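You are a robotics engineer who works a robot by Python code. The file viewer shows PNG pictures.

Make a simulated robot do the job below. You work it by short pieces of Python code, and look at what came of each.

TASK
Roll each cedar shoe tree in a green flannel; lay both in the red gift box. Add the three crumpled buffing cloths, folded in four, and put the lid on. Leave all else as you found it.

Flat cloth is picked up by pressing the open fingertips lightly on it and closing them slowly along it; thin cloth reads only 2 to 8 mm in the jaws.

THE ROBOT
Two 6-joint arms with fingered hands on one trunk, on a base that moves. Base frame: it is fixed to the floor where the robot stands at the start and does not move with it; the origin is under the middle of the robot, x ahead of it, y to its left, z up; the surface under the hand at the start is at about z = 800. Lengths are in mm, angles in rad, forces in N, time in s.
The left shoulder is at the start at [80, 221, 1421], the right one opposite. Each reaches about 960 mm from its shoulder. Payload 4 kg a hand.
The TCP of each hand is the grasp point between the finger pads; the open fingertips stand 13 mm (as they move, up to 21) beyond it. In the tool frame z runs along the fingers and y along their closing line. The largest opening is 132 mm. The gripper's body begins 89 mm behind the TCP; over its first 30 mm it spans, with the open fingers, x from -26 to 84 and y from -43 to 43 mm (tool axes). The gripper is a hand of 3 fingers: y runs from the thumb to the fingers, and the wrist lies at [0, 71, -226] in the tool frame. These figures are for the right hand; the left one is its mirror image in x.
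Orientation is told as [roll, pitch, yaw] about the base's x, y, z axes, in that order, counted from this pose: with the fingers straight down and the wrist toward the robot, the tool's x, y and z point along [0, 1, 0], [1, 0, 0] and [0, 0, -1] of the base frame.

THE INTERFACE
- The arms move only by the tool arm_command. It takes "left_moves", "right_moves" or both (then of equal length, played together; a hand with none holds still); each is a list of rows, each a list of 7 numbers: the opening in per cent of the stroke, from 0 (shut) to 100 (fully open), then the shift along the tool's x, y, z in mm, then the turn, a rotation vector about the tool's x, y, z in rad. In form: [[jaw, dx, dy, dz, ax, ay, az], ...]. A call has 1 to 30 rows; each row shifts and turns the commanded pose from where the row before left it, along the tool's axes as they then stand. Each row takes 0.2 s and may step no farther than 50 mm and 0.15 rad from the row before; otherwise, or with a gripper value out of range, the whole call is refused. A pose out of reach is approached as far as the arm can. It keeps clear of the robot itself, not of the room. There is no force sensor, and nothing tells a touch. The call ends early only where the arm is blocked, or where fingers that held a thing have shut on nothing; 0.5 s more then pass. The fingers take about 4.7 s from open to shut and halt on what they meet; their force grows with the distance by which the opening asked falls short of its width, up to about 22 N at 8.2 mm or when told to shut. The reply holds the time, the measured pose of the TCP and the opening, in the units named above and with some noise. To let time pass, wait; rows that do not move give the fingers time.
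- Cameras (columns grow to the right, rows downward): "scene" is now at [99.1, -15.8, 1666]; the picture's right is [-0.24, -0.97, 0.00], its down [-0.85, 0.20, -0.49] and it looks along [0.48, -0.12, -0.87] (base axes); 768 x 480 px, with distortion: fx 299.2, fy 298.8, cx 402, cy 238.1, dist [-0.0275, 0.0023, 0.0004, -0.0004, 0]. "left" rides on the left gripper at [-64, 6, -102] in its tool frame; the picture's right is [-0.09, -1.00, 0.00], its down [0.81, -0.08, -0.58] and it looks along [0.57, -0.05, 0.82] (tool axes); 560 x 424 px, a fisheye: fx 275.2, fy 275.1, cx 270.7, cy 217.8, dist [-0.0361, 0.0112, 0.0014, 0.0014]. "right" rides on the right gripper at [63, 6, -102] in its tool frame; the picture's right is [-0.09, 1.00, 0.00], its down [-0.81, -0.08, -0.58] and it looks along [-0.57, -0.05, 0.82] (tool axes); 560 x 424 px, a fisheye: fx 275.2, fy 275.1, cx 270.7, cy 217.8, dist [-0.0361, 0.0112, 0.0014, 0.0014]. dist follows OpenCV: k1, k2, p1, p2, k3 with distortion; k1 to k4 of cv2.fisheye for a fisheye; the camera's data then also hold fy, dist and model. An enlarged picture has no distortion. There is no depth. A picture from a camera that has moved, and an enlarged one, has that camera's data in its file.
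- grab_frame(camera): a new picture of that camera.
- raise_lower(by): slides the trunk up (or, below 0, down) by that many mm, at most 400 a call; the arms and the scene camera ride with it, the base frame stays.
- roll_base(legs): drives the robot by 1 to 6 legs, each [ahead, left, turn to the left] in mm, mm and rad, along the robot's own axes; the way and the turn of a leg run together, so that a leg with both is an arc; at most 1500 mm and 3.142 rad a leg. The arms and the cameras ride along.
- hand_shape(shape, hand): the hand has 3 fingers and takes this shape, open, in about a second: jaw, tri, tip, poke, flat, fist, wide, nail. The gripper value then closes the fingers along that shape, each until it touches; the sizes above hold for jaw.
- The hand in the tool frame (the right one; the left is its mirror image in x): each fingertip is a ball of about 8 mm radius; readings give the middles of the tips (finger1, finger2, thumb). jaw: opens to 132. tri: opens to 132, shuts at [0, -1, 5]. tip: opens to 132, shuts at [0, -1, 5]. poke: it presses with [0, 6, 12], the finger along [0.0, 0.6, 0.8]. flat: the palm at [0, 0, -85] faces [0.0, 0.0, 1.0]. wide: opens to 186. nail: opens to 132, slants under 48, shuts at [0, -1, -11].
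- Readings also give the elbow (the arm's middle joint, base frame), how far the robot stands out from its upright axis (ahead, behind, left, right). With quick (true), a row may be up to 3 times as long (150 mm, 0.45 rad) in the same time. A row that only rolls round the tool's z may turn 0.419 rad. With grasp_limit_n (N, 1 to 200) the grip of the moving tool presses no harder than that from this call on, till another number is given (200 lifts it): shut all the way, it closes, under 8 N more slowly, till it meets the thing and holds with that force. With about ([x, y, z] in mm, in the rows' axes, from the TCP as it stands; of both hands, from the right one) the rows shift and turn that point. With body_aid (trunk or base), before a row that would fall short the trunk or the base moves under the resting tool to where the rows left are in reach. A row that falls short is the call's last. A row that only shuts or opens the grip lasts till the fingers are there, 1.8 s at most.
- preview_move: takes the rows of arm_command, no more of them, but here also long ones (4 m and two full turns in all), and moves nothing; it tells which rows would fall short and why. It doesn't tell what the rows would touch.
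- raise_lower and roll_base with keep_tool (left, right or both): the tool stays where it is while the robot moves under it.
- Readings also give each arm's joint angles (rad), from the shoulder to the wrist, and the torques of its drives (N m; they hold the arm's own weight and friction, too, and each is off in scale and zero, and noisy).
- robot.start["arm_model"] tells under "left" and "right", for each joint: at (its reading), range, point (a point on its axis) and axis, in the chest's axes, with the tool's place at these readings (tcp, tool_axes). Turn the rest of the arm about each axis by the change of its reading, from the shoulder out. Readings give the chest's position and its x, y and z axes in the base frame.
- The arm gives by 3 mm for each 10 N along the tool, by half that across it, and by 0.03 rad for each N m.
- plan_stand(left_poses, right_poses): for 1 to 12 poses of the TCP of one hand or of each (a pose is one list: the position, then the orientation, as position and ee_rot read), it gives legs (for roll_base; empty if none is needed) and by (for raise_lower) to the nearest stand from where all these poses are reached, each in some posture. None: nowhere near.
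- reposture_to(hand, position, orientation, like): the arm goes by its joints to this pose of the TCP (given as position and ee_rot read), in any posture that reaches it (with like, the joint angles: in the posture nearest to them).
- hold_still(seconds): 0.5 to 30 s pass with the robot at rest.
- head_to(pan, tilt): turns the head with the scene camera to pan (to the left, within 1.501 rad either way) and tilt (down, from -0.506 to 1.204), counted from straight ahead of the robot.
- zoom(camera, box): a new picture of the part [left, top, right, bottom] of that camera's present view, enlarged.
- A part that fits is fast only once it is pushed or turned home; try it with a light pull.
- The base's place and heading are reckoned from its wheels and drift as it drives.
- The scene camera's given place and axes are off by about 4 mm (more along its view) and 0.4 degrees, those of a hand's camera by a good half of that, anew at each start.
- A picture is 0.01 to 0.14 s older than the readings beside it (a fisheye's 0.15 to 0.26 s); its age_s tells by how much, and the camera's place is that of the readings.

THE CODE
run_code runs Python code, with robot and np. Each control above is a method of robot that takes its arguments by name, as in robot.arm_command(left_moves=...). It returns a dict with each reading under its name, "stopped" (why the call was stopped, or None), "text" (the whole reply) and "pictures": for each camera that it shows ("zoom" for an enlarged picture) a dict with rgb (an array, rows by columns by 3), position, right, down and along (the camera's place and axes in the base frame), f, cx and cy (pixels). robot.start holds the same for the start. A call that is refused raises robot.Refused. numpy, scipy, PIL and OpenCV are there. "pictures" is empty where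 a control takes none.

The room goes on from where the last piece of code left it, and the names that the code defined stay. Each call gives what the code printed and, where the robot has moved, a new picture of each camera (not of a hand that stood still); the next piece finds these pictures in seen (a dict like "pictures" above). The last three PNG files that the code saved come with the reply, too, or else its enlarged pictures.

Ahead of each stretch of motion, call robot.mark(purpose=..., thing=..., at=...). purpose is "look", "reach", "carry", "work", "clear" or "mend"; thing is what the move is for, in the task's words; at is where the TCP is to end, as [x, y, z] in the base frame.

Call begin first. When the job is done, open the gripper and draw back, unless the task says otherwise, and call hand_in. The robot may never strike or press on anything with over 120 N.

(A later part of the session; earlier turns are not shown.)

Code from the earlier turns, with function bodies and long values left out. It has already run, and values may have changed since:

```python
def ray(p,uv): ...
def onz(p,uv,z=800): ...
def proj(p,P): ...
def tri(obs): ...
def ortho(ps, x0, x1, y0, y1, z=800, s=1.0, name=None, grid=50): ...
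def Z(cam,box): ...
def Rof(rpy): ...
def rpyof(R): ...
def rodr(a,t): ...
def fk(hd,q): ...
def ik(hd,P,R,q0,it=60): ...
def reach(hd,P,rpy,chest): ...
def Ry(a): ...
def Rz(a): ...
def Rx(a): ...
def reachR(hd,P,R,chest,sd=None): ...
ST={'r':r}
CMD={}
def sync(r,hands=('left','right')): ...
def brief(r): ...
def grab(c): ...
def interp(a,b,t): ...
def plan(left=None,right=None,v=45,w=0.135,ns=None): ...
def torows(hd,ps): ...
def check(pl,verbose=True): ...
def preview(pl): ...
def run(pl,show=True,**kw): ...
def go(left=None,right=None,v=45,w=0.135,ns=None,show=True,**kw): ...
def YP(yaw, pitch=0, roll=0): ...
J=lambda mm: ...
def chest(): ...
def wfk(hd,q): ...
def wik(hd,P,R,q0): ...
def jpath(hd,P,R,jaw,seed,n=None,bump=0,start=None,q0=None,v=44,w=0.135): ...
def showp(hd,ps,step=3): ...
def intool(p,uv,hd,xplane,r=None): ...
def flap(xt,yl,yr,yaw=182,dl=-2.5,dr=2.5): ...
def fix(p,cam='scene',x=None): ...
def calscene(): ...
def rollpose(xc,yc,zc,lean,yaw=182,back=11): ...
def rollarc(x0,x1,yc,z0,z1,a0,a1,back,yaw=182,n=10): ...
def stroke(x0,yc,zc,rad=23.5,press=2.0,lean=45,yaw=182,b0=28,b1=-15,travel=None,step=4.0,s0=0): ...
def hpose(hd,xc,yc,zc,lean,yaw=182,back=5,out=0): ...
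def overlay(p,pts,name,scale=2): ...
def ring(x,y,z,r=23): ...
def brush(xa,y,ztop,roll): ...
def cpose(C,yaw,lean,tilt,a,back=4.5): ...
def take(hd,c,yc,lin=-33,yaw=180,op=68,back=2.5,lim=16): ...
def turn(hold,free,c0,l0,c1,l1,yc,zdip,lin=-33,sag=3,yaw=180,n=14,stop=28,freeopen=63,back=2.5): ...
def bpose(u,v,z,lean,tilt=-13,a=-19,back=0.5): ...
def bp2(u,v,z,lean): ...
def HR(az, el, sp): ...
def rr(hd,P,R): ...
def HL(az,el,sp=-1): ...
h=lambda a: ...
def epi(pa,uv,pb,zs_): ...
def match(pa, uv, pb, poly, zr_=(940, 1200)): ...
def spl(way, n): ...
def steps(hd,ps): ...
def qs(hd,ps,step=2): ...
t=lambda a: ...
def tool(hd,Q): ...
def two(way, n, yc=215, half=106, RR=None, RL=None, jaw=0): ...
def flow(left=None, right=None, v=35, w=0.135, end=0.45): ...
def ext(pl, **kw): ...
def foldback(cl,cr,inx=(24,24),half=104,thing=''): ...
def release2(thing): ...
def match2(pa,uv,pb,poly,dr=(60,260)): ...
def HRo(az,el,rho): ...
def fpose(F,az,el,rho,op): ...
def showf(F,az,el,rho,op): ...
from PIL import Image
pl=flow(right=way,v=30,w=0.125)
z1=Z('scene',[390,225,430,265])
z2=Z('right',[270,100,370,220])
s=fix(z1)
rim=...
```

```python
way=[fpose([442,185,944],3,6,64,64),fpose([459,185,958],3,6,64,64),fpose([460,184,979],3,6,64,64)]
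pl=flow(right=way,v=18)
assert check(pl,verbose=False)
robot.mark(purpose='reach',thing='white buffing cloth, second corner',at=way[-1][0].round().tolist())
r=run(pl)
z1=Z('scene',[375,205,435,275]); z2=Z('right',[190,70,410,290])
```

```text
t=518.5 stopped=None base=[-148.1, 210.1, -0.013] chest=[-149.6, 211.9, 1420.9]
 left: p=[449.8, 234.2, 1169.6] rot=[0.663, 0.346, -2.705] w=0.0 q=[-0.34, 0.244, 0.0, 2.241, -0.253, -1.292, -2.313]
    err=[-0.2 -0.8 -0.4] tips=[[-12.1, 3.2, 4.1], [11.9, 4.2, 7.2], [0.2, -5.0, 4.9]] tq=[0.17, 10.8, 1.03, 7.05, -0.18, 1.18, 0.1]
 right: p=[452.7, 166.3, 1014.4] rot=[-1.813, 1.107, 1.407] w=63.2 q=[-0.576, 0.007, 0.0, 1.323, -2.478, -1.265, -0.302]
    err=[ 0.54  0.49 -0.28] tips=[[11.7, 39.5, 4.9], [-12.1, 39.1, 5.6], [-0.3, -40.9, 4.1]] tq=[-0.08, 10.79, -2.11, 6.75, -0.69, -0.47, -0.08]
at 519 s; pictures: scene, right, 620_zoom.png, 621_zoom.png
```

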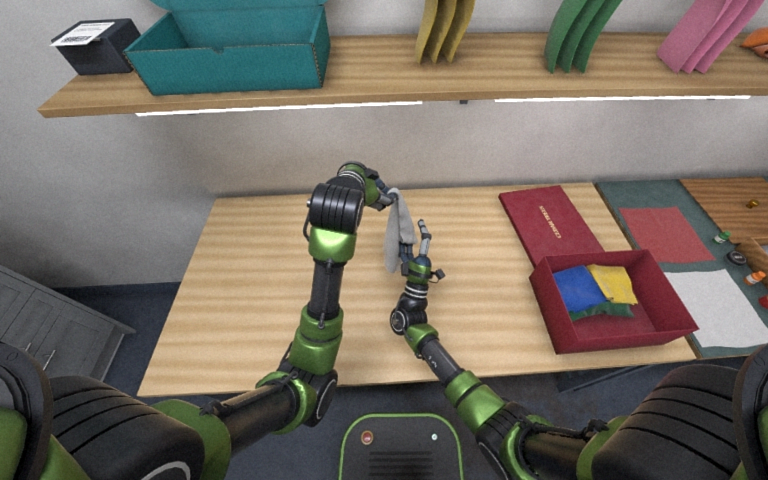

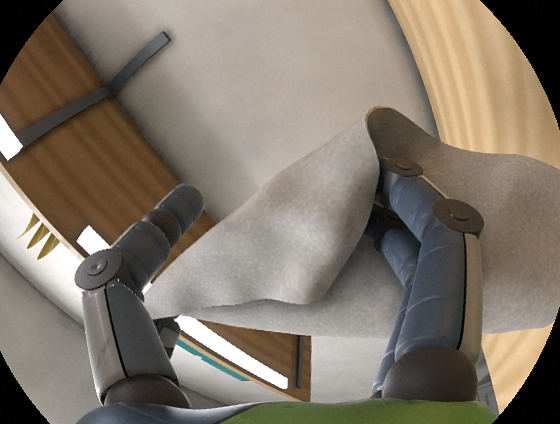

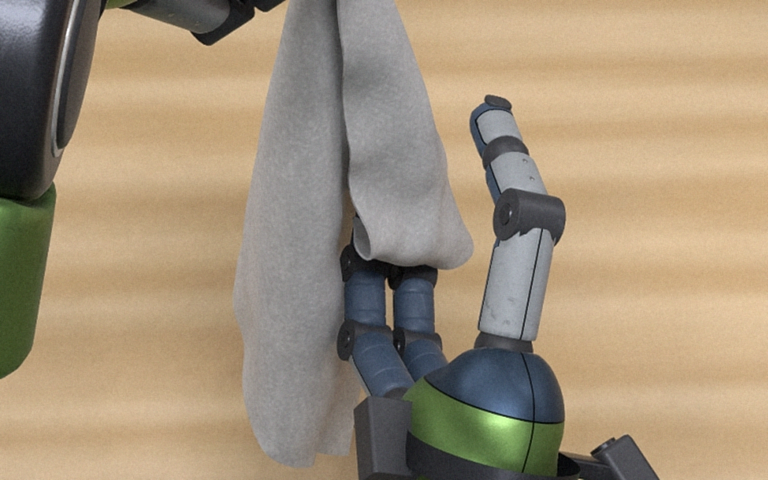

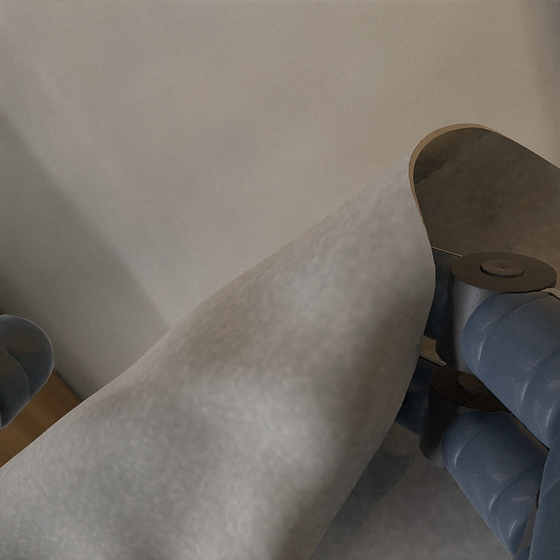

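```python
way=[fpose([442,181,983],6,3,56,58),fpose([422,172,986],12,-1,38,50)]
pl=flow(right=way,v=12,w=0.07)
assert check(pl,verbose=False)
robot.mark(purpose='reach',thing='white buffing cloth, second corner',at=way[-1][0].round().tolist())
r=run(pl)
z1=Z('scene',[375,205,440,285]); z2=Z('right',[170,90,430,350])
```

```text
t=520.6 stopped=None base=[-148.1, 210.1, -0.013] chest=[-149.9, 211.7, 1420.9]
 left: p=[449.8, 234.0, 1169.7] rot=[0.661, 0.346, -2.705] w=0.0 q=[-0.34, 0.244, 0.0, 2.241, -0.253, -1.292, -2.313]
    err=[-0.2 -1.  -0.3] tips=[[-12.1, 3.2, 4.1], [11.9, 4.2, 7.2], [0.2, -5.0, 4.9]] tq=[0.25, 10.58, 0.94, 7.11, -0.2, 1.19, 0.1]
 right: p=[423.0, 145.5, 1007.1] rot=[-1.555, 0.663, 1.791] w=49.9 q=[-0.564, -0.169, 0.0, 1.623, -2.119, -1.042, -0.143]
    err=[0.05 0.29 0.39] tips=[[12.5, 33.1, 4.8], [-12.6, 33.4, 4.3], [0.3, -34.7, 4.0]] tq=[-0.77, 7.72, -2.53, 7.04, -0.64, -0.3, -0.11]
at 521 s; pictures: scene, right, 624_zoom.png, 625_zoom.png
```

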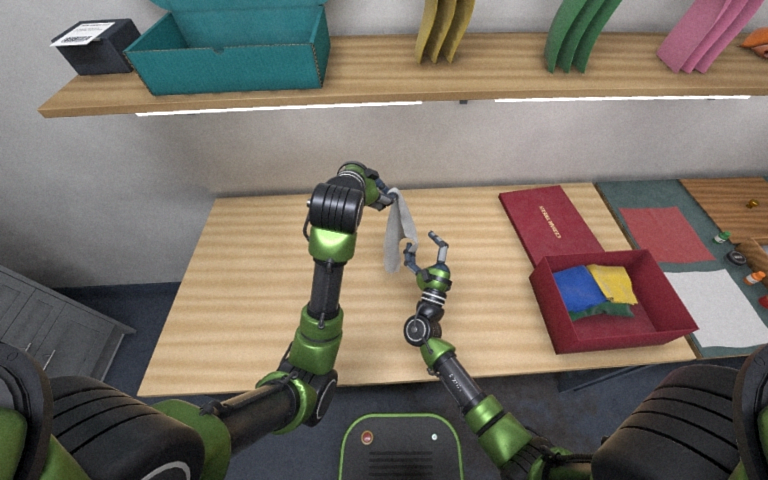

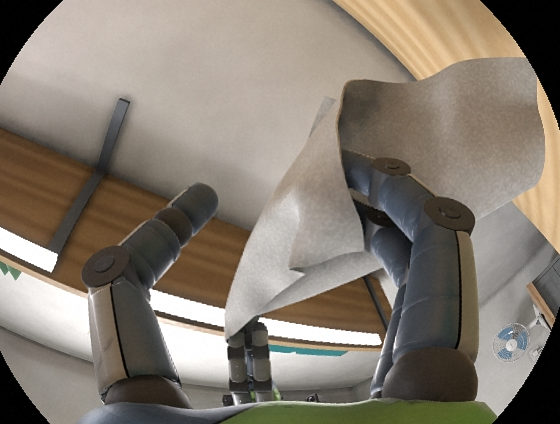

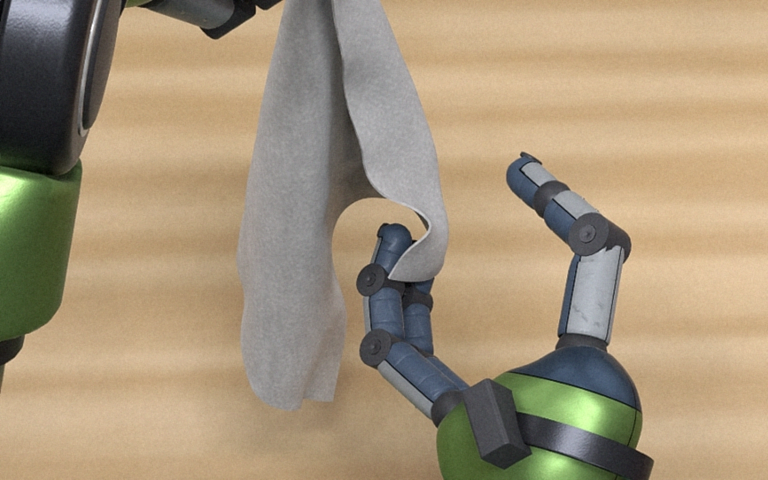

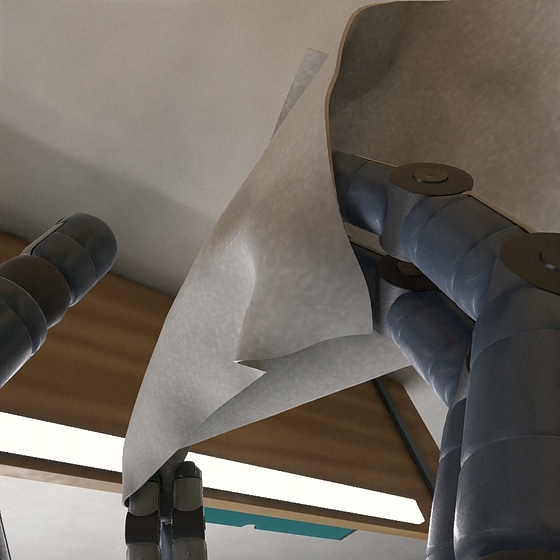

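```python
s=fix(z1)
A=tri([(s,(390,278)),(z2,(372,333))]);print('A',A,tool('right',A[0]))
up=[(372,333),(330,338),(280,357),(237,361),(250,368),(265,372),(230,400),(185,445)]
low=[(372,333),(368,295),(350,245),(335,190),(328,130),(330,80),(345,25),(365,5)]
for uv in [(405,255),(420,240),(428,225),(415,208),(385,195),(365,170),(358,135)]:
    X=match(s,uv,z2,up,(960,1100));print('up',uv,X,tool('right',X[0]).round())
for uv in [(410,281),(432,277),(443,258),(448,235)]:
    X=match(s,uv,z2,low,(930,1020));print('low',uv,X,tool('right',X[0]).round())
zl=Z('left',[60,0,330,200])
```

```text
A (array([397.21, 181.67, 996.82]), [1.0, 1.0]) [-16.8  38.6 -17.5]
up (405, 255) (array([ 401.09,  174.47, 1010.88]), np.float64(0.6)) [-23.  24. -15.]
up (420, 240) (array([ 402.84,  168.  , 1020.04]), np.float64(0.3)) [-26.  13. -15.]
up (428, 225) (array([ 398.14,  165.32, 1038.35]), np.float64(0.5)) [-40.   0. -21.]
up (415, 208) (array([ 403.45,  170.92, 1043.73]), np.float64(0.4)) [-46.   0. -14.]
up (385, 195) (array([ 413.7 ,  183.54, 1039.42]), np.float64(0.1)) [-50.  11.  -2.]
up (365, 170) (array([ 426.28,  192.04, 1041.04]), np.float64(0.3)) [-54.  14.  12.]
up (358, 135) (array([ 426.05,  195.26, 1066.62]), np.float64(0.3)) [-77.   1.  13.]
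low (410, 281) (array([403.25, 171.45, 986.25]), np.float64(0.5)) [ -2.  36. -14.]
low (432, 277) (array([410.93, 160.68, 977.6 ]), np.float64(0.4)) [13. 32. -8.]
low (443, 258) (array([431.78, 153.9 , 962.19]), np.float64(0.1)) [31. 33. 11.]
low (448, 235) (array([453.92, 149.83, 949.38]), np.float64(27.7)) [46. 34. 32.]
at 521 s; pictures: 627_zoom.png
```

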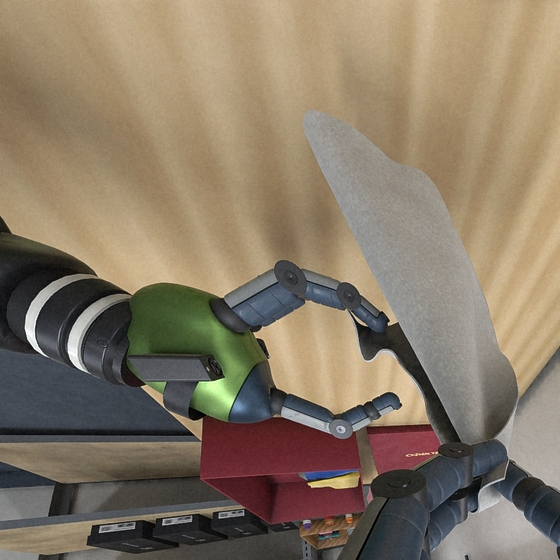

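```python
way=[fpose([421,165,986],18,-5,18,44),fpose([420,158,985],24,-9,0,38)]
pl=flow(right=way,v=12,w=0.09)
assert check(pl,verbose=False)
robot.mark(purpose='reach',thing='white buffing cloth, second corner',at=way[-1][0].round().tolist())
r=run(pl)
z1=Z('scene',[375,205,440,285]); z2=Z('right',[170,90,430,350]); zl=Z('left',[100,60,280,220])
```

```text
t=523.3 stopped=None base=[-148.1, 210.1, -0.013] chest=[-149.9, 211.6, 1420.9]
 left: p=[449.8, 233.9, 1169.7] rot=[0.661, 0.346, -2.705] w=0.0 q=[-0.34, 0.244, 0.0, 2.239, -0.253, -1.292, -2.313]
    err=[-0.2 -1.1 -0.3] tips=[[-12.1, 3.2, 4.1], [11.9, 4.2, 7.2], [0.2, -5.0, 4.9]] tq=[0.01, 10.52, 0.88, 7.47, -0.18, 1.17, 0.11]
 right: p=[427.1, 131.2, 986.1] rot=[-1.419, 0.0, 1.99] w=38.2 q=[-0.415, -0.239, 0.0, 1.843, -1.354, -0.705, -0.284]
    err=[0.43 0.33 0.32] tips=[[12.2, 26.4, 4.2], [-11.2, 25.9, 5.7], [0.5, -27.9, 3.5]] tq=[-0.53, 7.33, -2.15, 7.03, -0.49, 0.16, -0.03]
at 523 s; pictures: scene, right, 629_zoom.png, 630_zoom.png, 631_zoom.png
```

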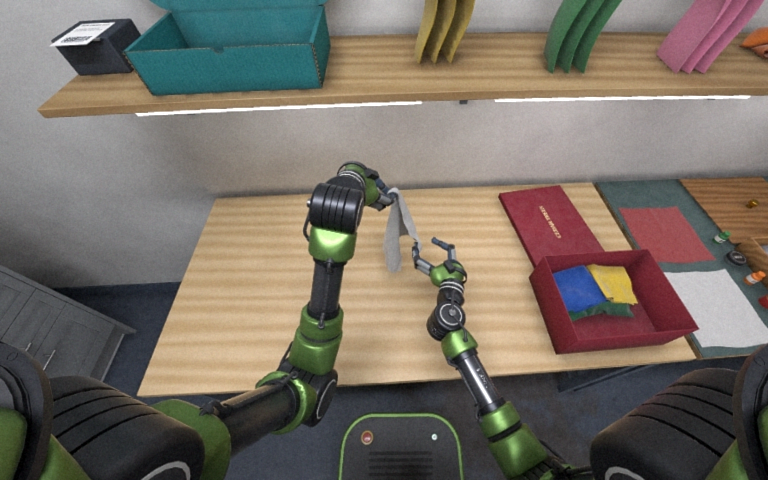

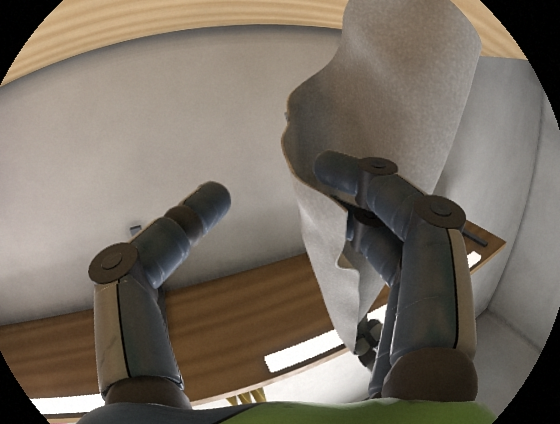

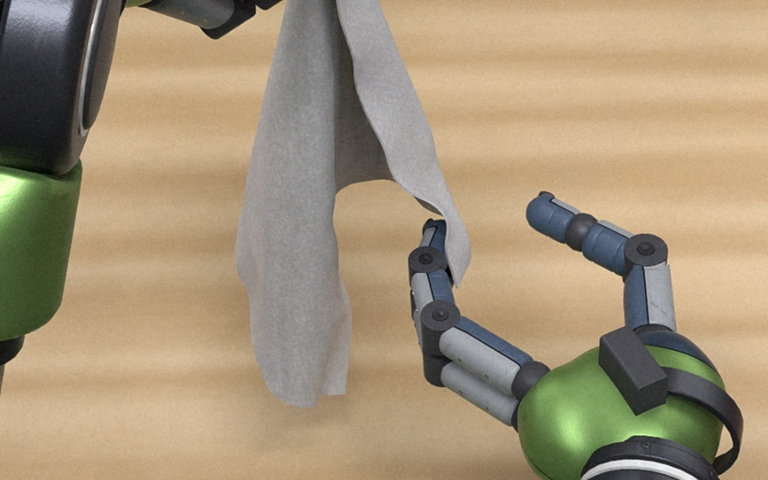

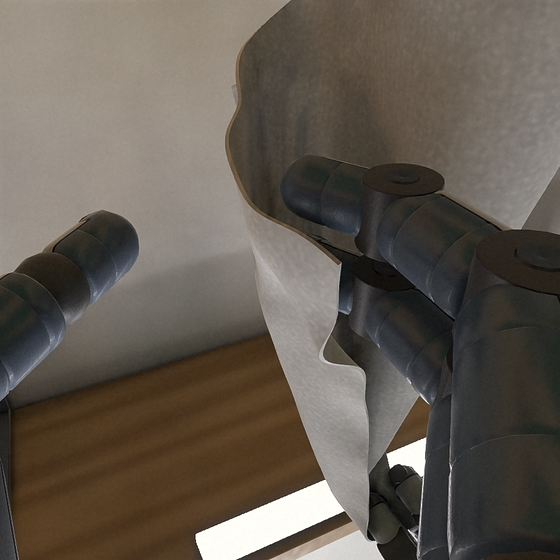

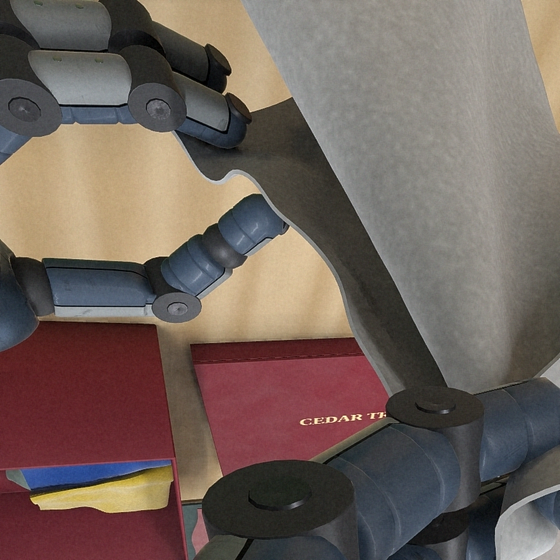

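```python
s=fix(z1)
A=tri([(s,(457,288)),(z2,(340,263))]);print('A',A,tool('right',A[0]))
up=[(340,263),(338,300),(333,335),(320,357),(340,365),(362,370),(368,420),(368,480),(368,540)]
low=[(340,263),(315,240),(280,222),(250,205),(232,165),(227,135),(240,100),(238,60),(260,30),(290,2)]
for uv in [(450,268),(446,240),(445,220),(430,205),(405,188),(388,160),(375,125),(355,85)]:
    X=match(s,uv,z2,up,(960,1130));print('up',uv,X,tool('right',X[0]).round())
for uv in [(464,272),(470,252),(468,232)]:
    X=match(s,uv,z2,low,(930,1020));print('low',uv,X,tool('right',X[0]).round())
for uv in [(178,135),(195,165),(215,182),(235,172),(260,195),(290,225),(330,270)]:
    X=match(zl,uv,z2,up,(960,1130));print('upL',uv,X,tool('right',X[0]).round())
```

```text
A (array([399.41, 150.79, 984.66]), [1.0, 1.0]) [  4.   29.2 -16.9]
up (450, 268) (array([402.13, 153.67, 998.25]), np.float64(0.1)) [-10.  31. -15.]
up (446, 240) (array([ 404.56,  156.22, 1017.21]), np.float64(0.3)) [-29.  32. -15.]
up (445, 220) (array([ 392.54,  158.69, 1049.9 ]), np.float64(0.4)) [-60.  39. -30.]
up (430, 205) (array([ 418.91,  162.99, 1024.08]), np.float64(0.2)) [-38.  32.  -0.]
up (405, 188) (array([ 428.48,  173.83, 1024.08]), np.float64(0.3)) [-40.  38.  13.]
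up (388, 160) (array([ 438.22,  181.34, 1032.25]), np.float64(0.3)) [-50.  41.  23.]
up (375, 125) (array([ 424.72,  188.07, 1075.08]), np.float64(0.1)) [-91.  53.   7.]
up (355, 85) (array([ 460.49,  195.85, 1058.4 ]), np.float64(0.2)) [-80.  46.  45.]
low (464, 272) (array([429.49, 143.45, 953.19]), np.float64(0.2)) [31. 10. 12.]
low (470, 252) (array([431.74, 141.2 , 967.04]), np.float64(4.5)) [18.  7. 11.]
low (468, 232) (array([441.19, 141.8 , 970.15]), np.float64(17.3)) [13.  4. 19.]
upL (178, 135) (array([ 409.  ,  158.67, 1007.08]), np.float64(0.2)) [-20.  32.  -8.]
upL (195, 165) (array([ 411.15,  165.96, 1026.69]), np.float64(0.1)) [-40.  38.  -7.]
upL (215, 182) (array([ 414.07,  175.13, 1042.06]), np.float64(0.4)) [-56.  45.  -3.]
upL (235, 172) (array([ 420.18,  174.86, 1036.5 ]), np.float64(0.1)) [-52.  43.   4.]
upL (260, 195) (array([ 423.45,  183.91, 1053.5 ]), np.float64(0.6)) [-69.  50.   8.]
upL (290, 225) (array([ 427.96,  189.95, 1068.87]), np.float64(0.3)) [-86.  53.  12.]
upL (330, 270) (array([ 433.52,  196.44, 1088.48]), np.float64(0.7)) [-106.   57.   17.]
at 523 s; pictures: none, as the robot has not moved
```

```python
P,R,_=CMD['right']
o=tool('right',z2['position'])
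for uv in low[:7]:
    d=R.T@ray(z2,uv)[0]
    print(uv,[ (o+d*(zz-o[2])/d[2]).round(1).tolist() for zz in (-17,-10,-3,4,12,25,40)])
z3=Z('scene',[405,232,429,256]); z4=Z('right',[265,120,375,230])
```

```text
(340, 263) [[3.7, 30.2, -17.0], [-1.2, 32.2, -10.0], [-6.1, 34.1, -3.0], [-11.0, 36.1, 4.0], [-16.7, 38.4, 12.0], [-25.8, 42.0, 25.0], [-36.4, 46.3, 40.0]]
(315, 240) [[10.2, 24.4, -17.0], [5.8, 25.9, -10.0], [1.4, 27.4, -3.0], [-2.9, 28.9, 4.0], [-8.0, 30.7, 12.0], [-16.1, 33.5, 25.0], [-25.5, 36.7, 40.0]]
(280, 222) [[15.3, 17.0, -17.0], [11.4, 17.9, -10.0], [7.4, 18.8, -3.0], [3.4, 19.7, 4.0], [-1.1, 20.7, 12.0], [-8.5, 22.3, 25.0], [-17.0, 24.3, 40.0]]
(250, 205) [[19.8, 10.9, -17.0], [16.2, 11.3, -10.0], [12.6, 11.7, -3.0], [9.0, 12.1, 4.0], [4.9, 12.5, 12.0], [-1.8, 13.3, 25.0], [-9.5, 14.1, 40.0]]
(232, 165) [[28.7, 7.8, -17.0], [25.9, 7.9, -10.0], [23.0, 8.1, -3.0], [20.1, 8.2, 4.0], [16.8, 8.4, 12.0], [11.5, 8.6, 25.0], [5.3, 8.9, 40.0]]
(227, 135) [[34.7, 7.2, -17.0], [32.3, 7.3, -10.0], [29.9, 7.4, -3.0], [27.5, 7.5, 4.0], [24.8, 7.6, 12.0], [20.4, 7.8, 25.0], [15.2, 8.0, 40.0]]
(240, 100) [[40.8, 9.9, -17.0], [38.9, 10.3, -10.0], [37.0, 10.6, -3.0], [35.1, 10.9, 4.0], [32.9, 11.3, 12.0], [29.4, 11.9, 25.0], [25.4, 12.5, 40.0]]
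at 523 s; pictures: 633_zoom.png, 634_zoom.png
```

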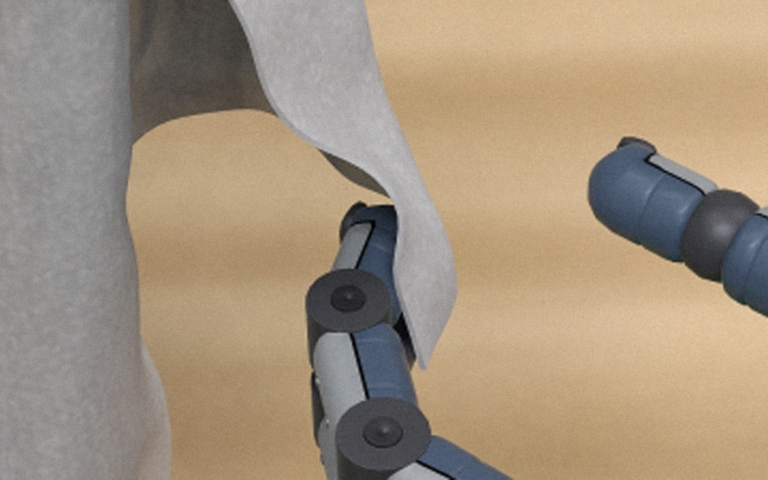

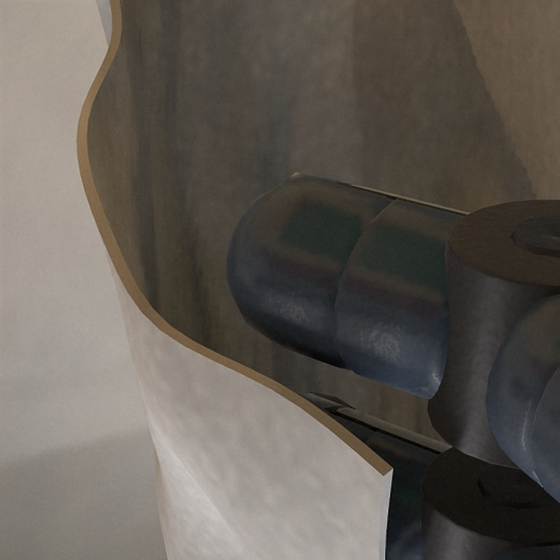

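```python
robot.mark(purpose='reach',thing='white buffing cloth, second corner',at=fpose([420,160,992],24,-9,0,0)[0].round().tolist())
r=go(right=[fpose([420,161,991],24,-9,0,26),fpose([420,160,992],24,-9,0,17)],ns=[2,2],show=False,grasp_limit_n=16)
z4=Z('right',[225,120,365,260])
Image.fromarray(z4['rgb']).save('a.png')
o=tool('right',z4['position']);R=CMD['right'][1]
z3=Z('scene',[400,228,436,262])
Image.fromarray(z3['rgb']).save('b.png')
brief(ST['r'])
```

```text
t=524.7 stopped=None base=[-148.1, 210.1, -0.013] chest=[-149.9, 211.6, 1420.9]
 left: p=[449.8, 233.9, 1169.7] rot=[0.661, 0.346, -2.705] w=0.0 q=[-0.34, 0.244, 0.0, 2.241, -0.253, -1.292, -2.313]
    err=[-0.2 -1.1 -0.3] tips=[[-12.1, 3.2, 4.1], [11.9, 4.2, 7.2], [0.2, -5.0, 4.9]] tq=[0.2, 10.39, 1.05, 7.48, -0.17, 1.17, 0.11]
 right: p=[422.6, 142.6, 993.0] rot=[-1.419, 0.002, 1.99] w=17.2 q=[-0.459, -0.239, 0.0, 1.862, -1.346, -0.752, -0.302]
    err=[0.2  0.14 0.22] tips=[[11.8, 16.4, 5.2], [-12.0, 15.6, 4.2], [0.0, -15.6, 4.2]] tq=[0.21, 6.76, -1.8, 7.27, -0.59, 0.31, 0.04]
at 525 s; pictures: scene, right, a.png, b.png
```

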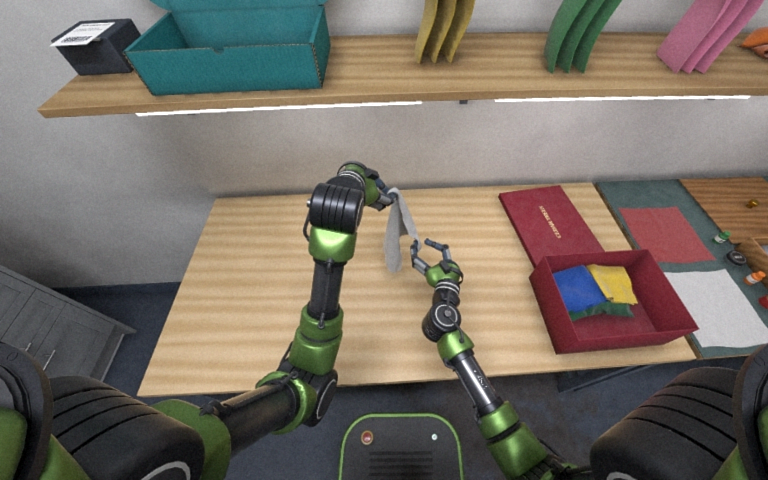

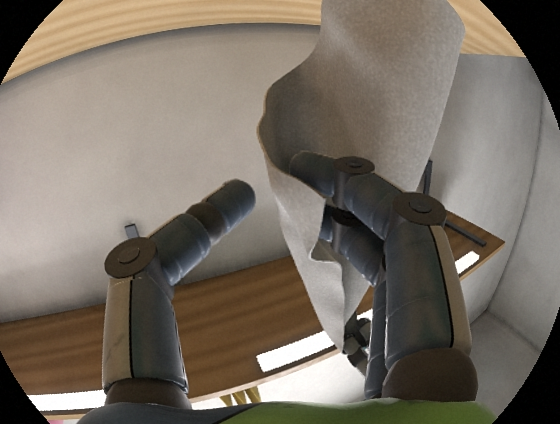

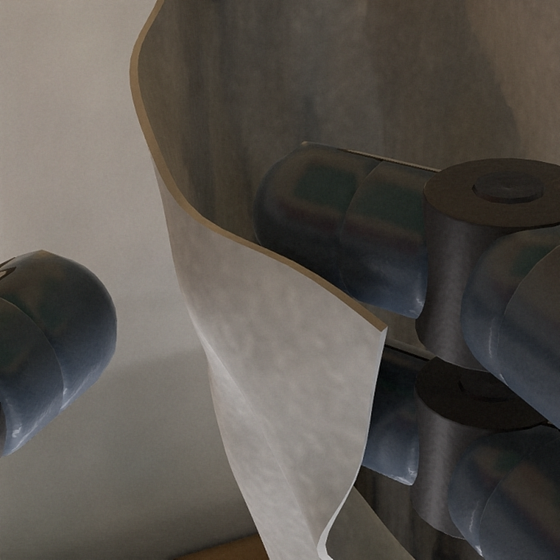

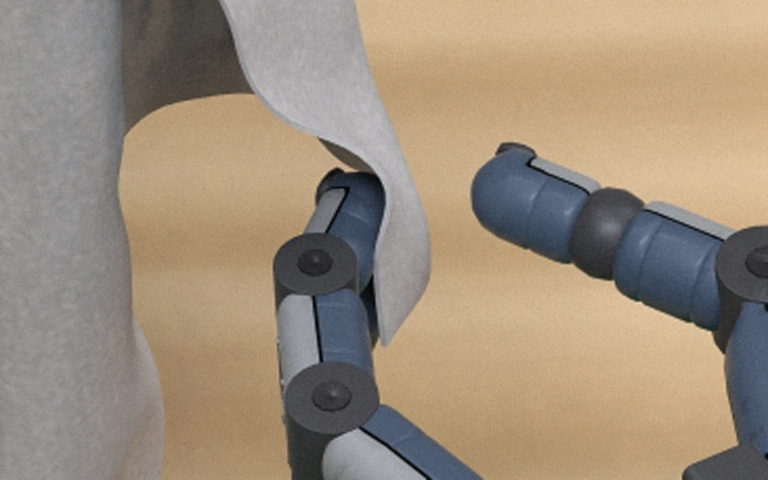

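```python
P=CMD['right'][0]
r=go(right=[(P+[0,3,2],None,J(12)),(None,None,0)],ns=[1,1],grasp_limit_n=16)
z4=Z('right',[225,120,365,260]); z3=Z('scene',[380,200,440,275])
```

```text
t=527.3 stopped=None base=[-148.1, 210.1, -0.013] chest=[-149.9, 211.6, 1420.9]
 left: p=[449.9, 234.0, 1169.7] rot=[0.661, 0.346, -2.705] w=0.0 q=[-0.34, 0.244, 0.0, 2.241, -0.253, -1.292, -2.313]
    err=[-0.1 -1.  -0.3] tips=[[-12.1, 3.2, 4.1], [11.9, 4.2, 7.2], [0.2, -5.0, 4.9]] tq=[0.07, 10.48, 0.97, 7.46, -0.2, 1.19, 0.08]
 right: p=[422.7, 145.5, 995.2] rot=[-1.417, 0.002, 1.99] w=0.0 q=[-0.468, -0.236, 0.0, 1.866, -1.34, -0.761, -0.309]
    err=[0.3  0.04 0.42] tips=[[11.6, 4.1, 5.5], [-12.1, 5.2, 5.5], [-0.2, -5.7, 4.7]] tq=[-0.01, 7.15, -2.37, 7.49, -0.6, 0.21, -0.02]
at 527 s; pictures: scene, right, 640_zoom.png, 641_zoom.png
```

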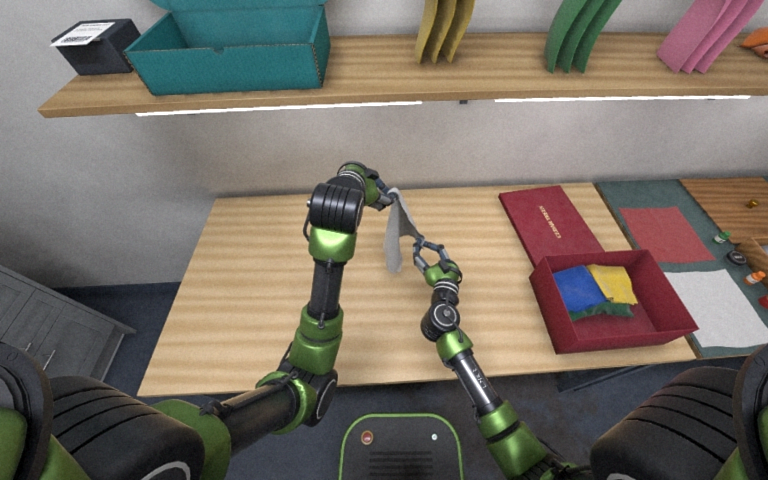

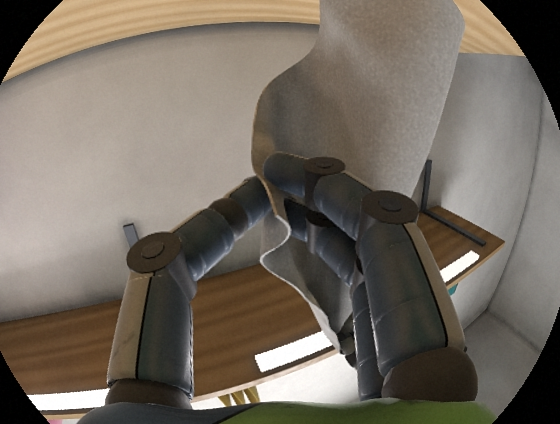

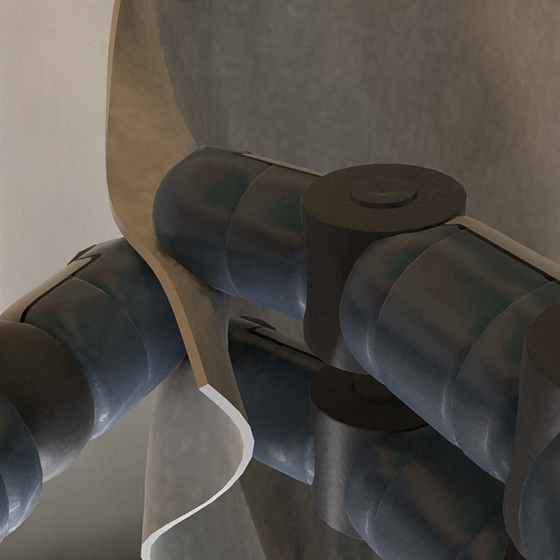

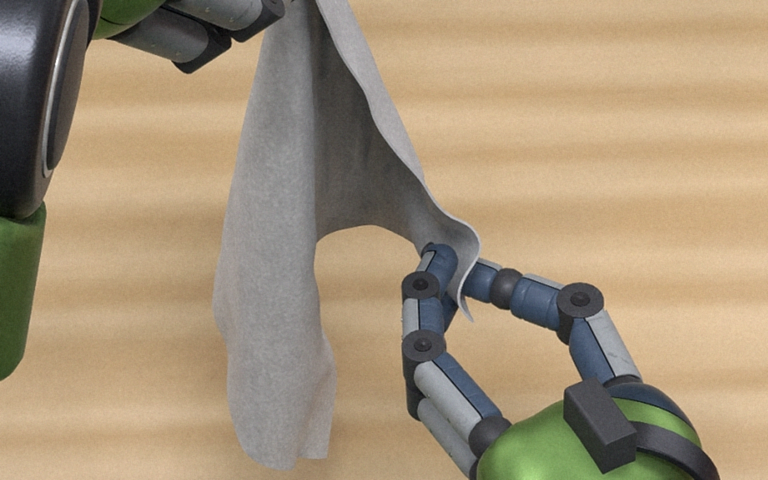

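```python
RR=YP(168,12,-12);RL=YP(190,12,10)
pl=flow(right=[([395,135,1020],YP(130,2,-60),0),([360,122,1050],YP(150,6,-35),0),([330,116,1078],RR,0)],
        left=[([412,268,1160],YP(200,17,30),0),([368,298,1124],YP(195,14,20),0),([330,314,1078],RL,0)],v=28,w=0.11)
print([round(float(np.linalg.norm(a[0]-b[0]))) for a,b in zip(pl['left'],pl['right'])])
qs('right',pl['right'],2);qs('left',pl['left'],3)
print(check(pl))
```

```text
[197, 196, 195, 194, 193, 192, 191, 191, 191, 191, 192, 193, 195, 198]
right 0 [ 416.  143. 1001.] [-0.42 -0.25  0.    1.95 -1.14 -0.71 -0.59] 0.1 wrist [ 189.  105. 1054.]
right 2 [ 404.  138. 1012.] [-0.33 -0.26  0.    2.09 -0.7  -0.72 -1.16] 0.0 wrist [ 193.   79. 1101.]
right 4 [ 390.  133. 1024.] [-0.26 -0.22  0.    2.19 -0.38 -0.86 -1.62] 0.1 wrist [ 200.   61. 1145.]
right 6 [ 377.  128. 1036.] [-0.22 -0.16  0.    2.26 -0.21 -1.05 -1.95] 0.0 wrist [ 210.   52. 1185.]
right 8 [ 363.  123. 1047.] [-0.22 -0.09  0.    2.31 -0.16 -1.23 -2.19] 0.0 wrist [ 217.   53. 1219.]
right 10 [ 349.  119. 1060.] [-0.26 -0.04  0.    2.35 -0.18 -1.38 -2.38] 0.0 wrist [ 217.   65. 1248.]
right 12 [ 336.  117. 1072.] [-0.33  0.    0.    2.38 -0.25 -1.48 -2.56] 0.0 wrist [ 211.   84. 1270.]
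right 13 [ 330.  116. 1078.] [-0.36  0.02  0.    2.4  -0.29 -1.53 -2.65] 0.0 wrist [ 208.   94. 1279.]
left 0 [ 441.  243. 1169.] [-0.32  0.24  0.    2.26 -0.23 -1.33 -2.35] 0.3 wrist [ 271.  313. 1318.]
left 3 [ 415.  266. 1161.] [-0.29  0.23  0.    2.32 -0.19 -1.44 -2.45] 0.2 wrist [ 258.  330. 1326.]
left 6 [ 389.  285. 1144.] [-0.28  0.18  0.    2.37 -0.18 -1.51 -2.54] 0.2 wrist [ 244.  339. 1323.]
left 9 [ 363.  301. 1119.] [-0.28  0.12  0.    2.4  -0.2  -1.55 -2.62] 0.2 wrist [ 230.  341. 1310.]
left 12 [ 338.  311. 1088.] [-0.32  0.04  0.    2.41 -0.25 -1.54 -2.68] 0.3 wrist [ 214.  336. 1289.]
left 13 [ 330.  314. 1078.] [-0.33  0.02  0.    2.41 -0.27 -1.54 -2.7 ] 0.3 wrist [ 210.  333. 1281.]
left 14 rows; least margin 0.16 (12, 3) max dq 0.04 end q [-0.33  0.02  0.    2.41 -0.27 -1.54 -2.7 ] highest joint near shelf 0
right 14 rows; least margin 0.17 (13, 3) max dq 0.29 end q [-0.36  0.02  0.    2.4  -0.29 -1.53 -2.65] highest joint near shelf 0
True
at 527 s; pictures: none, as the robot has not moved
```

```python
robot.mark(purpose='work',thing='white buffing cloth (spread)',at=[330,116,1078])
r=run(pl)
z3=Z('scene',[330,190,480,340])
```

```text
t=530.7 stopped=None base=[-148.1, 210.1, -0.013] chest=[-149.9, 211.9, 1420.9]
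 left: p=[329.8, 313.0, 1077.3] rot=[0.168, 0.209, -2.969] w=0.0 q=[-0.342, 0.016, 0.0, 2.414, -0.288, -1.543, -2.702]
    err=[-0.2 -1.  -0.7] tips=[[-12.1, 3.2, 4.1], [11.9, 4.2, 7.2], [0.2, -5.0, 4.9]] tq=[-0.05, 6.46, 0.83, 7.26, -0.34, 1.05, 0.06]
 right: p=[330.1, 116.6, 1078.5] rot=[-0.208, 0.208, 2.932] w=0.0 q=[-0.367, 0.023, 0.0, 2.403, -0.293, -1.534, -2.649]
    err=[0.1 0.6 0.5] tips=[[12.0, 3.1, 5.8], [-12.4, 3.2, 5.4], [0.2, -4.6, 5.5]] tq=[0.32, 10.87, -2.35, 4.67, -0.12, 0.62, -0.17]
at 531 s; pictures: scene, right, left, 644_zoom.png
```

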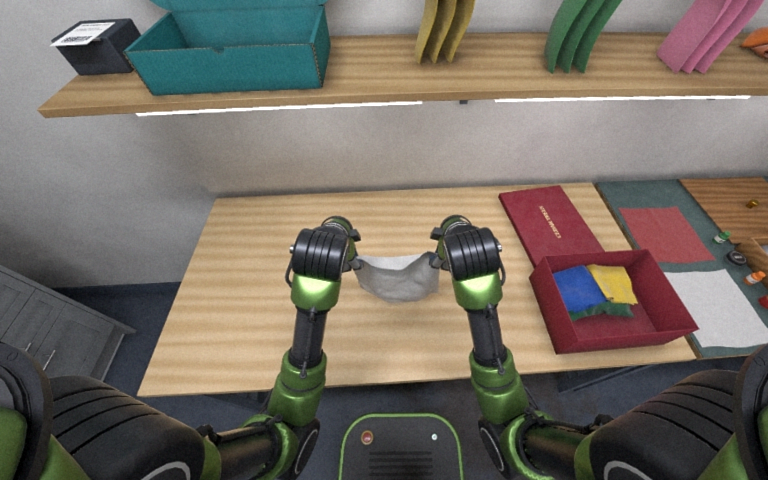

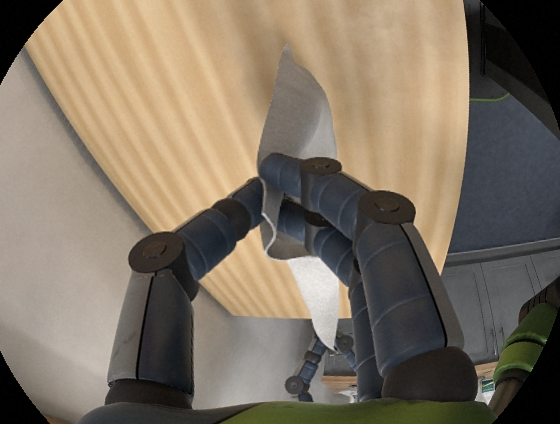

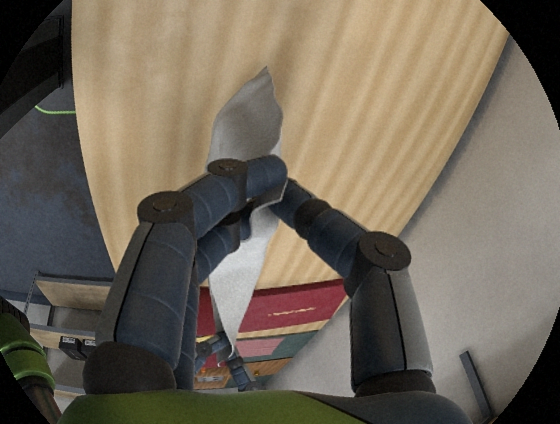

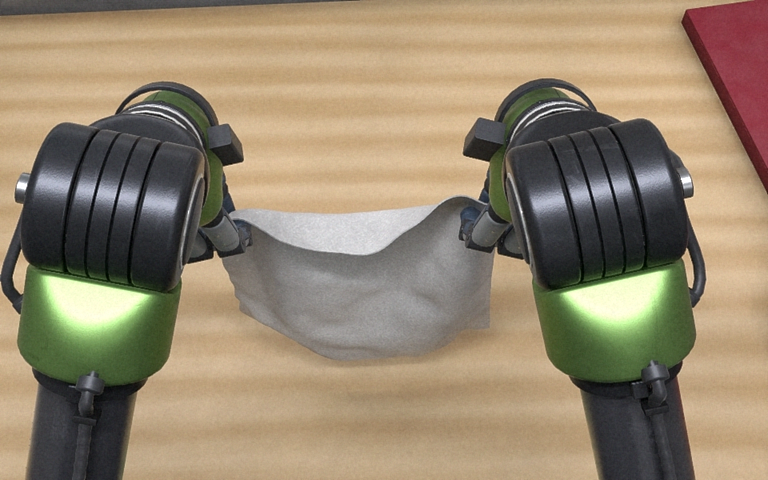

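```python
pl=two([(333,1042),(378,1015),(433,972),(483,925)],16,half=107)
assert check(pl)
robot.mark(purpose='work',thing='white buffing cloth (first fold)',at=[483,108,925])
r=run(pl)
z3=Z('scene',[330,200,480,330])
zr_=Z('right',[200,0,480,260]); zl=Z('left',[80,0,360,260])
```

```text
right 16 rows; least margin 0.17 (0, 3) max dq 0.07 end q [-0.23  0.19  0.    1.68 -0.22 -0.97 -2.62] highest joint near shelf 0
left 16 rows; least margin 0.16 (0, 3) max dq 0.07 end q [-0.2   0.18  0.    1.7  -0.21 -0.98 -2.68] highest joint near shelf 0
t=534.4 stopped=None base=[-148.1, 210.1, -0.013] chest=[-148.6, 211.9, 1420.9]
 left: p=[482.9, 321.8, 924.3] rot=[0.168, 0.208, -2.969] w=0.0 q=[-0.204, 0.176, 0.0, 1.71, -0.215, -0.988, -2.677]
    err=[-0.1 -0.2 -0.7] tips=[[-12.1, 3.2, 4.1], [11.9, 4.2, 7.2], [0.2, -5.0, 4.9]] tq=[0.08, 10.52, 0.91, 9.48, -0.33, 1.06, 0.07]
 right: p=[483.8, 108.3, 925.7] rot=[-0.209, 0.213, 2.93] w=0.0 q=[-0.229, 0.183, 0.0, 1.698, -0.222, -0.974, -2.62]
    err=[0.8 0.3 0.7] tips=[[12.0, 3.1, 5.8], [-12.4, 3.2, 5.4], [0.2, -4.6, 5.5]] tq=[0.26, 14.7, -2.12, 6.91, -0.31, 0.64, -0.13]
at 534 s; pictures: scene, right, left, 647_zoom.png, 648_zoom.png, 649_zoom.png
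```

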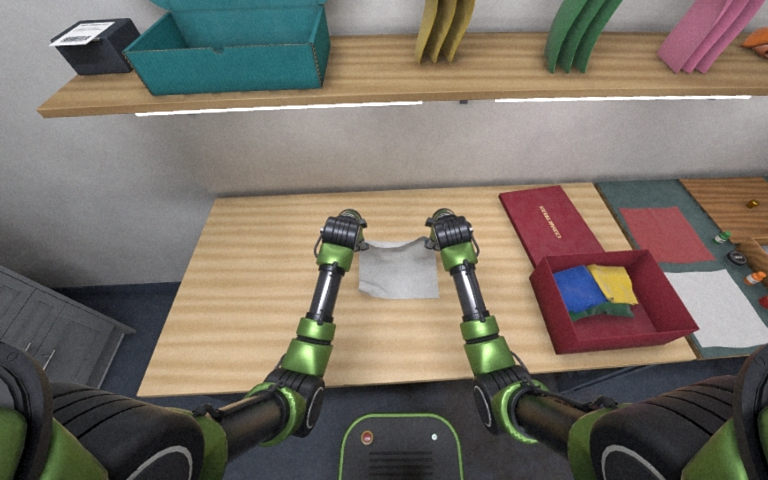

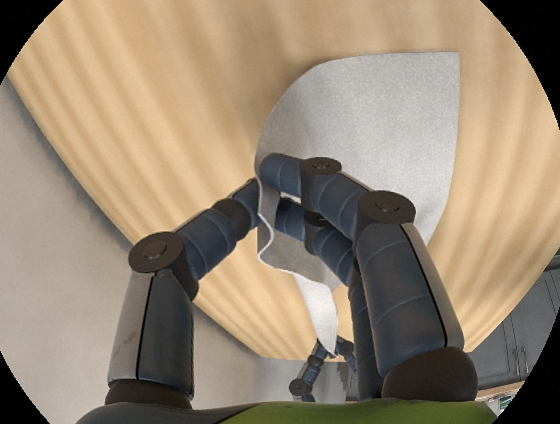

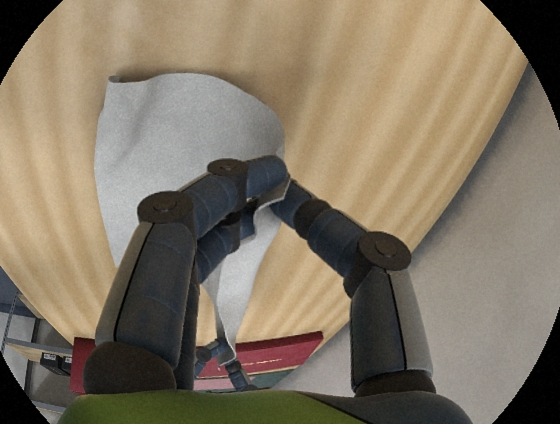

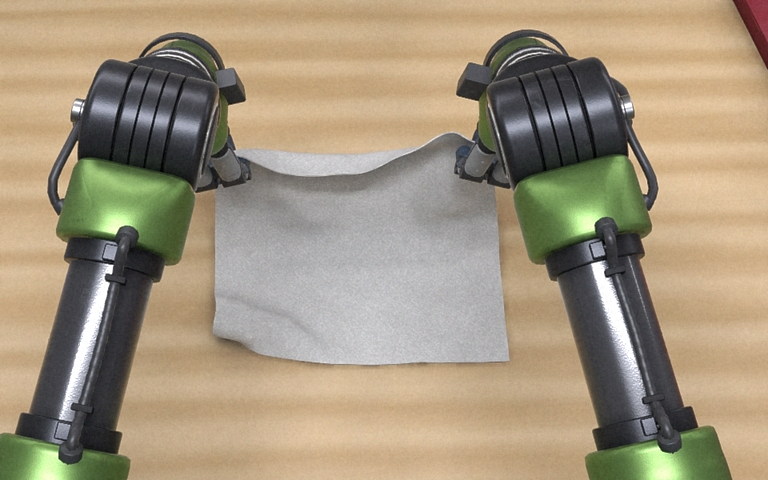

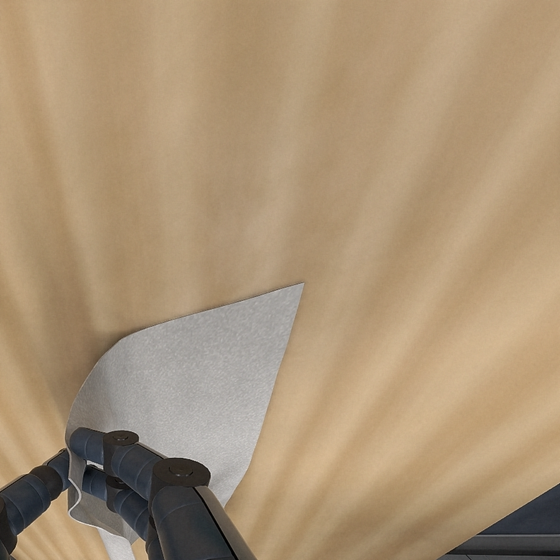

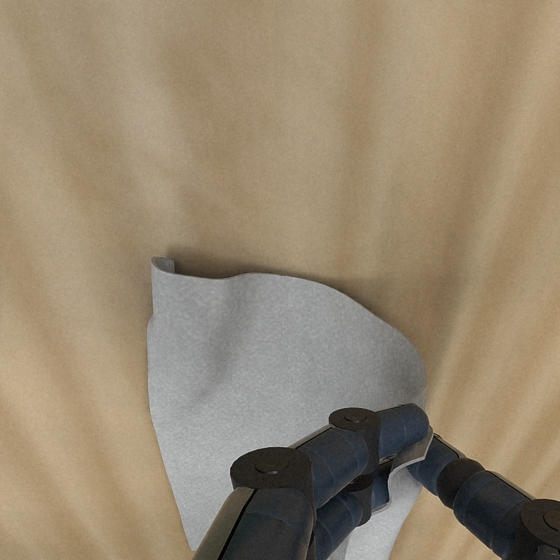

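```python
print('before',onz(zr_,(303,283),801).round(),onz(zl,(152,260),806).round(),onz(zl,(174,261),801).round())
pl=two([(512,918),(540,914)],7,half=108)
assert check(pl,verbose=False)
robot.mark(purpose='work',thing='white buffing cloth (first fold)',at=[540,107,914])
r=run(pl)
z3=Z('scene',[330,200,480,330])
zr_=Z('right',[260,0,520,260]); zl=Z('left',[40,0,300,260])
```

```text
before [351.  83. 801.] [374. 335. 806.] [382. 335. 801.]
t=536.4 stopped=None base=[-148.1, 210.1, -0.013] chest=[-148.3, 211.9, 1420.9]
 left: p=[539.6, 323.2, 913.3] rot=[0.168, 0.209, -2.967] w=0.0 q=[-0.176, 0.318, 0.0, 1.484, -0.202, -0.897, -2.686]
    err=[-0.4  0.2 -0.7] tips=[[-12.1, 3.2, 4.1], [11.9, 4.2, 7.2], [0.2, -5.0, 4.9]] tq=[0.25, 12.58, 0.99, 9.89, -0.3, 1.06, 0.05]
 right: p=[540.5, 107.4, 915.0] rot=[-0.209, 0.213, 2.93] w=0.0 q=[-0.202, 0.326, 0.0, 1.47, -0.211, -0.883, -2.628]
    err=[0.5 0.4 1. ] tips=[[12.0, 3.1, 5.8], [-12.4, 3.2, 5.4], [0.6, -5.6, 3.6]] tq=[-0.44, 18.01, -2.25, 7.08, -0.25, 0.72, -0.13]
at 536 s; pictures: scene, right, left, 652_zoom.png, 653_zoom.png, 654_zoom.png
```

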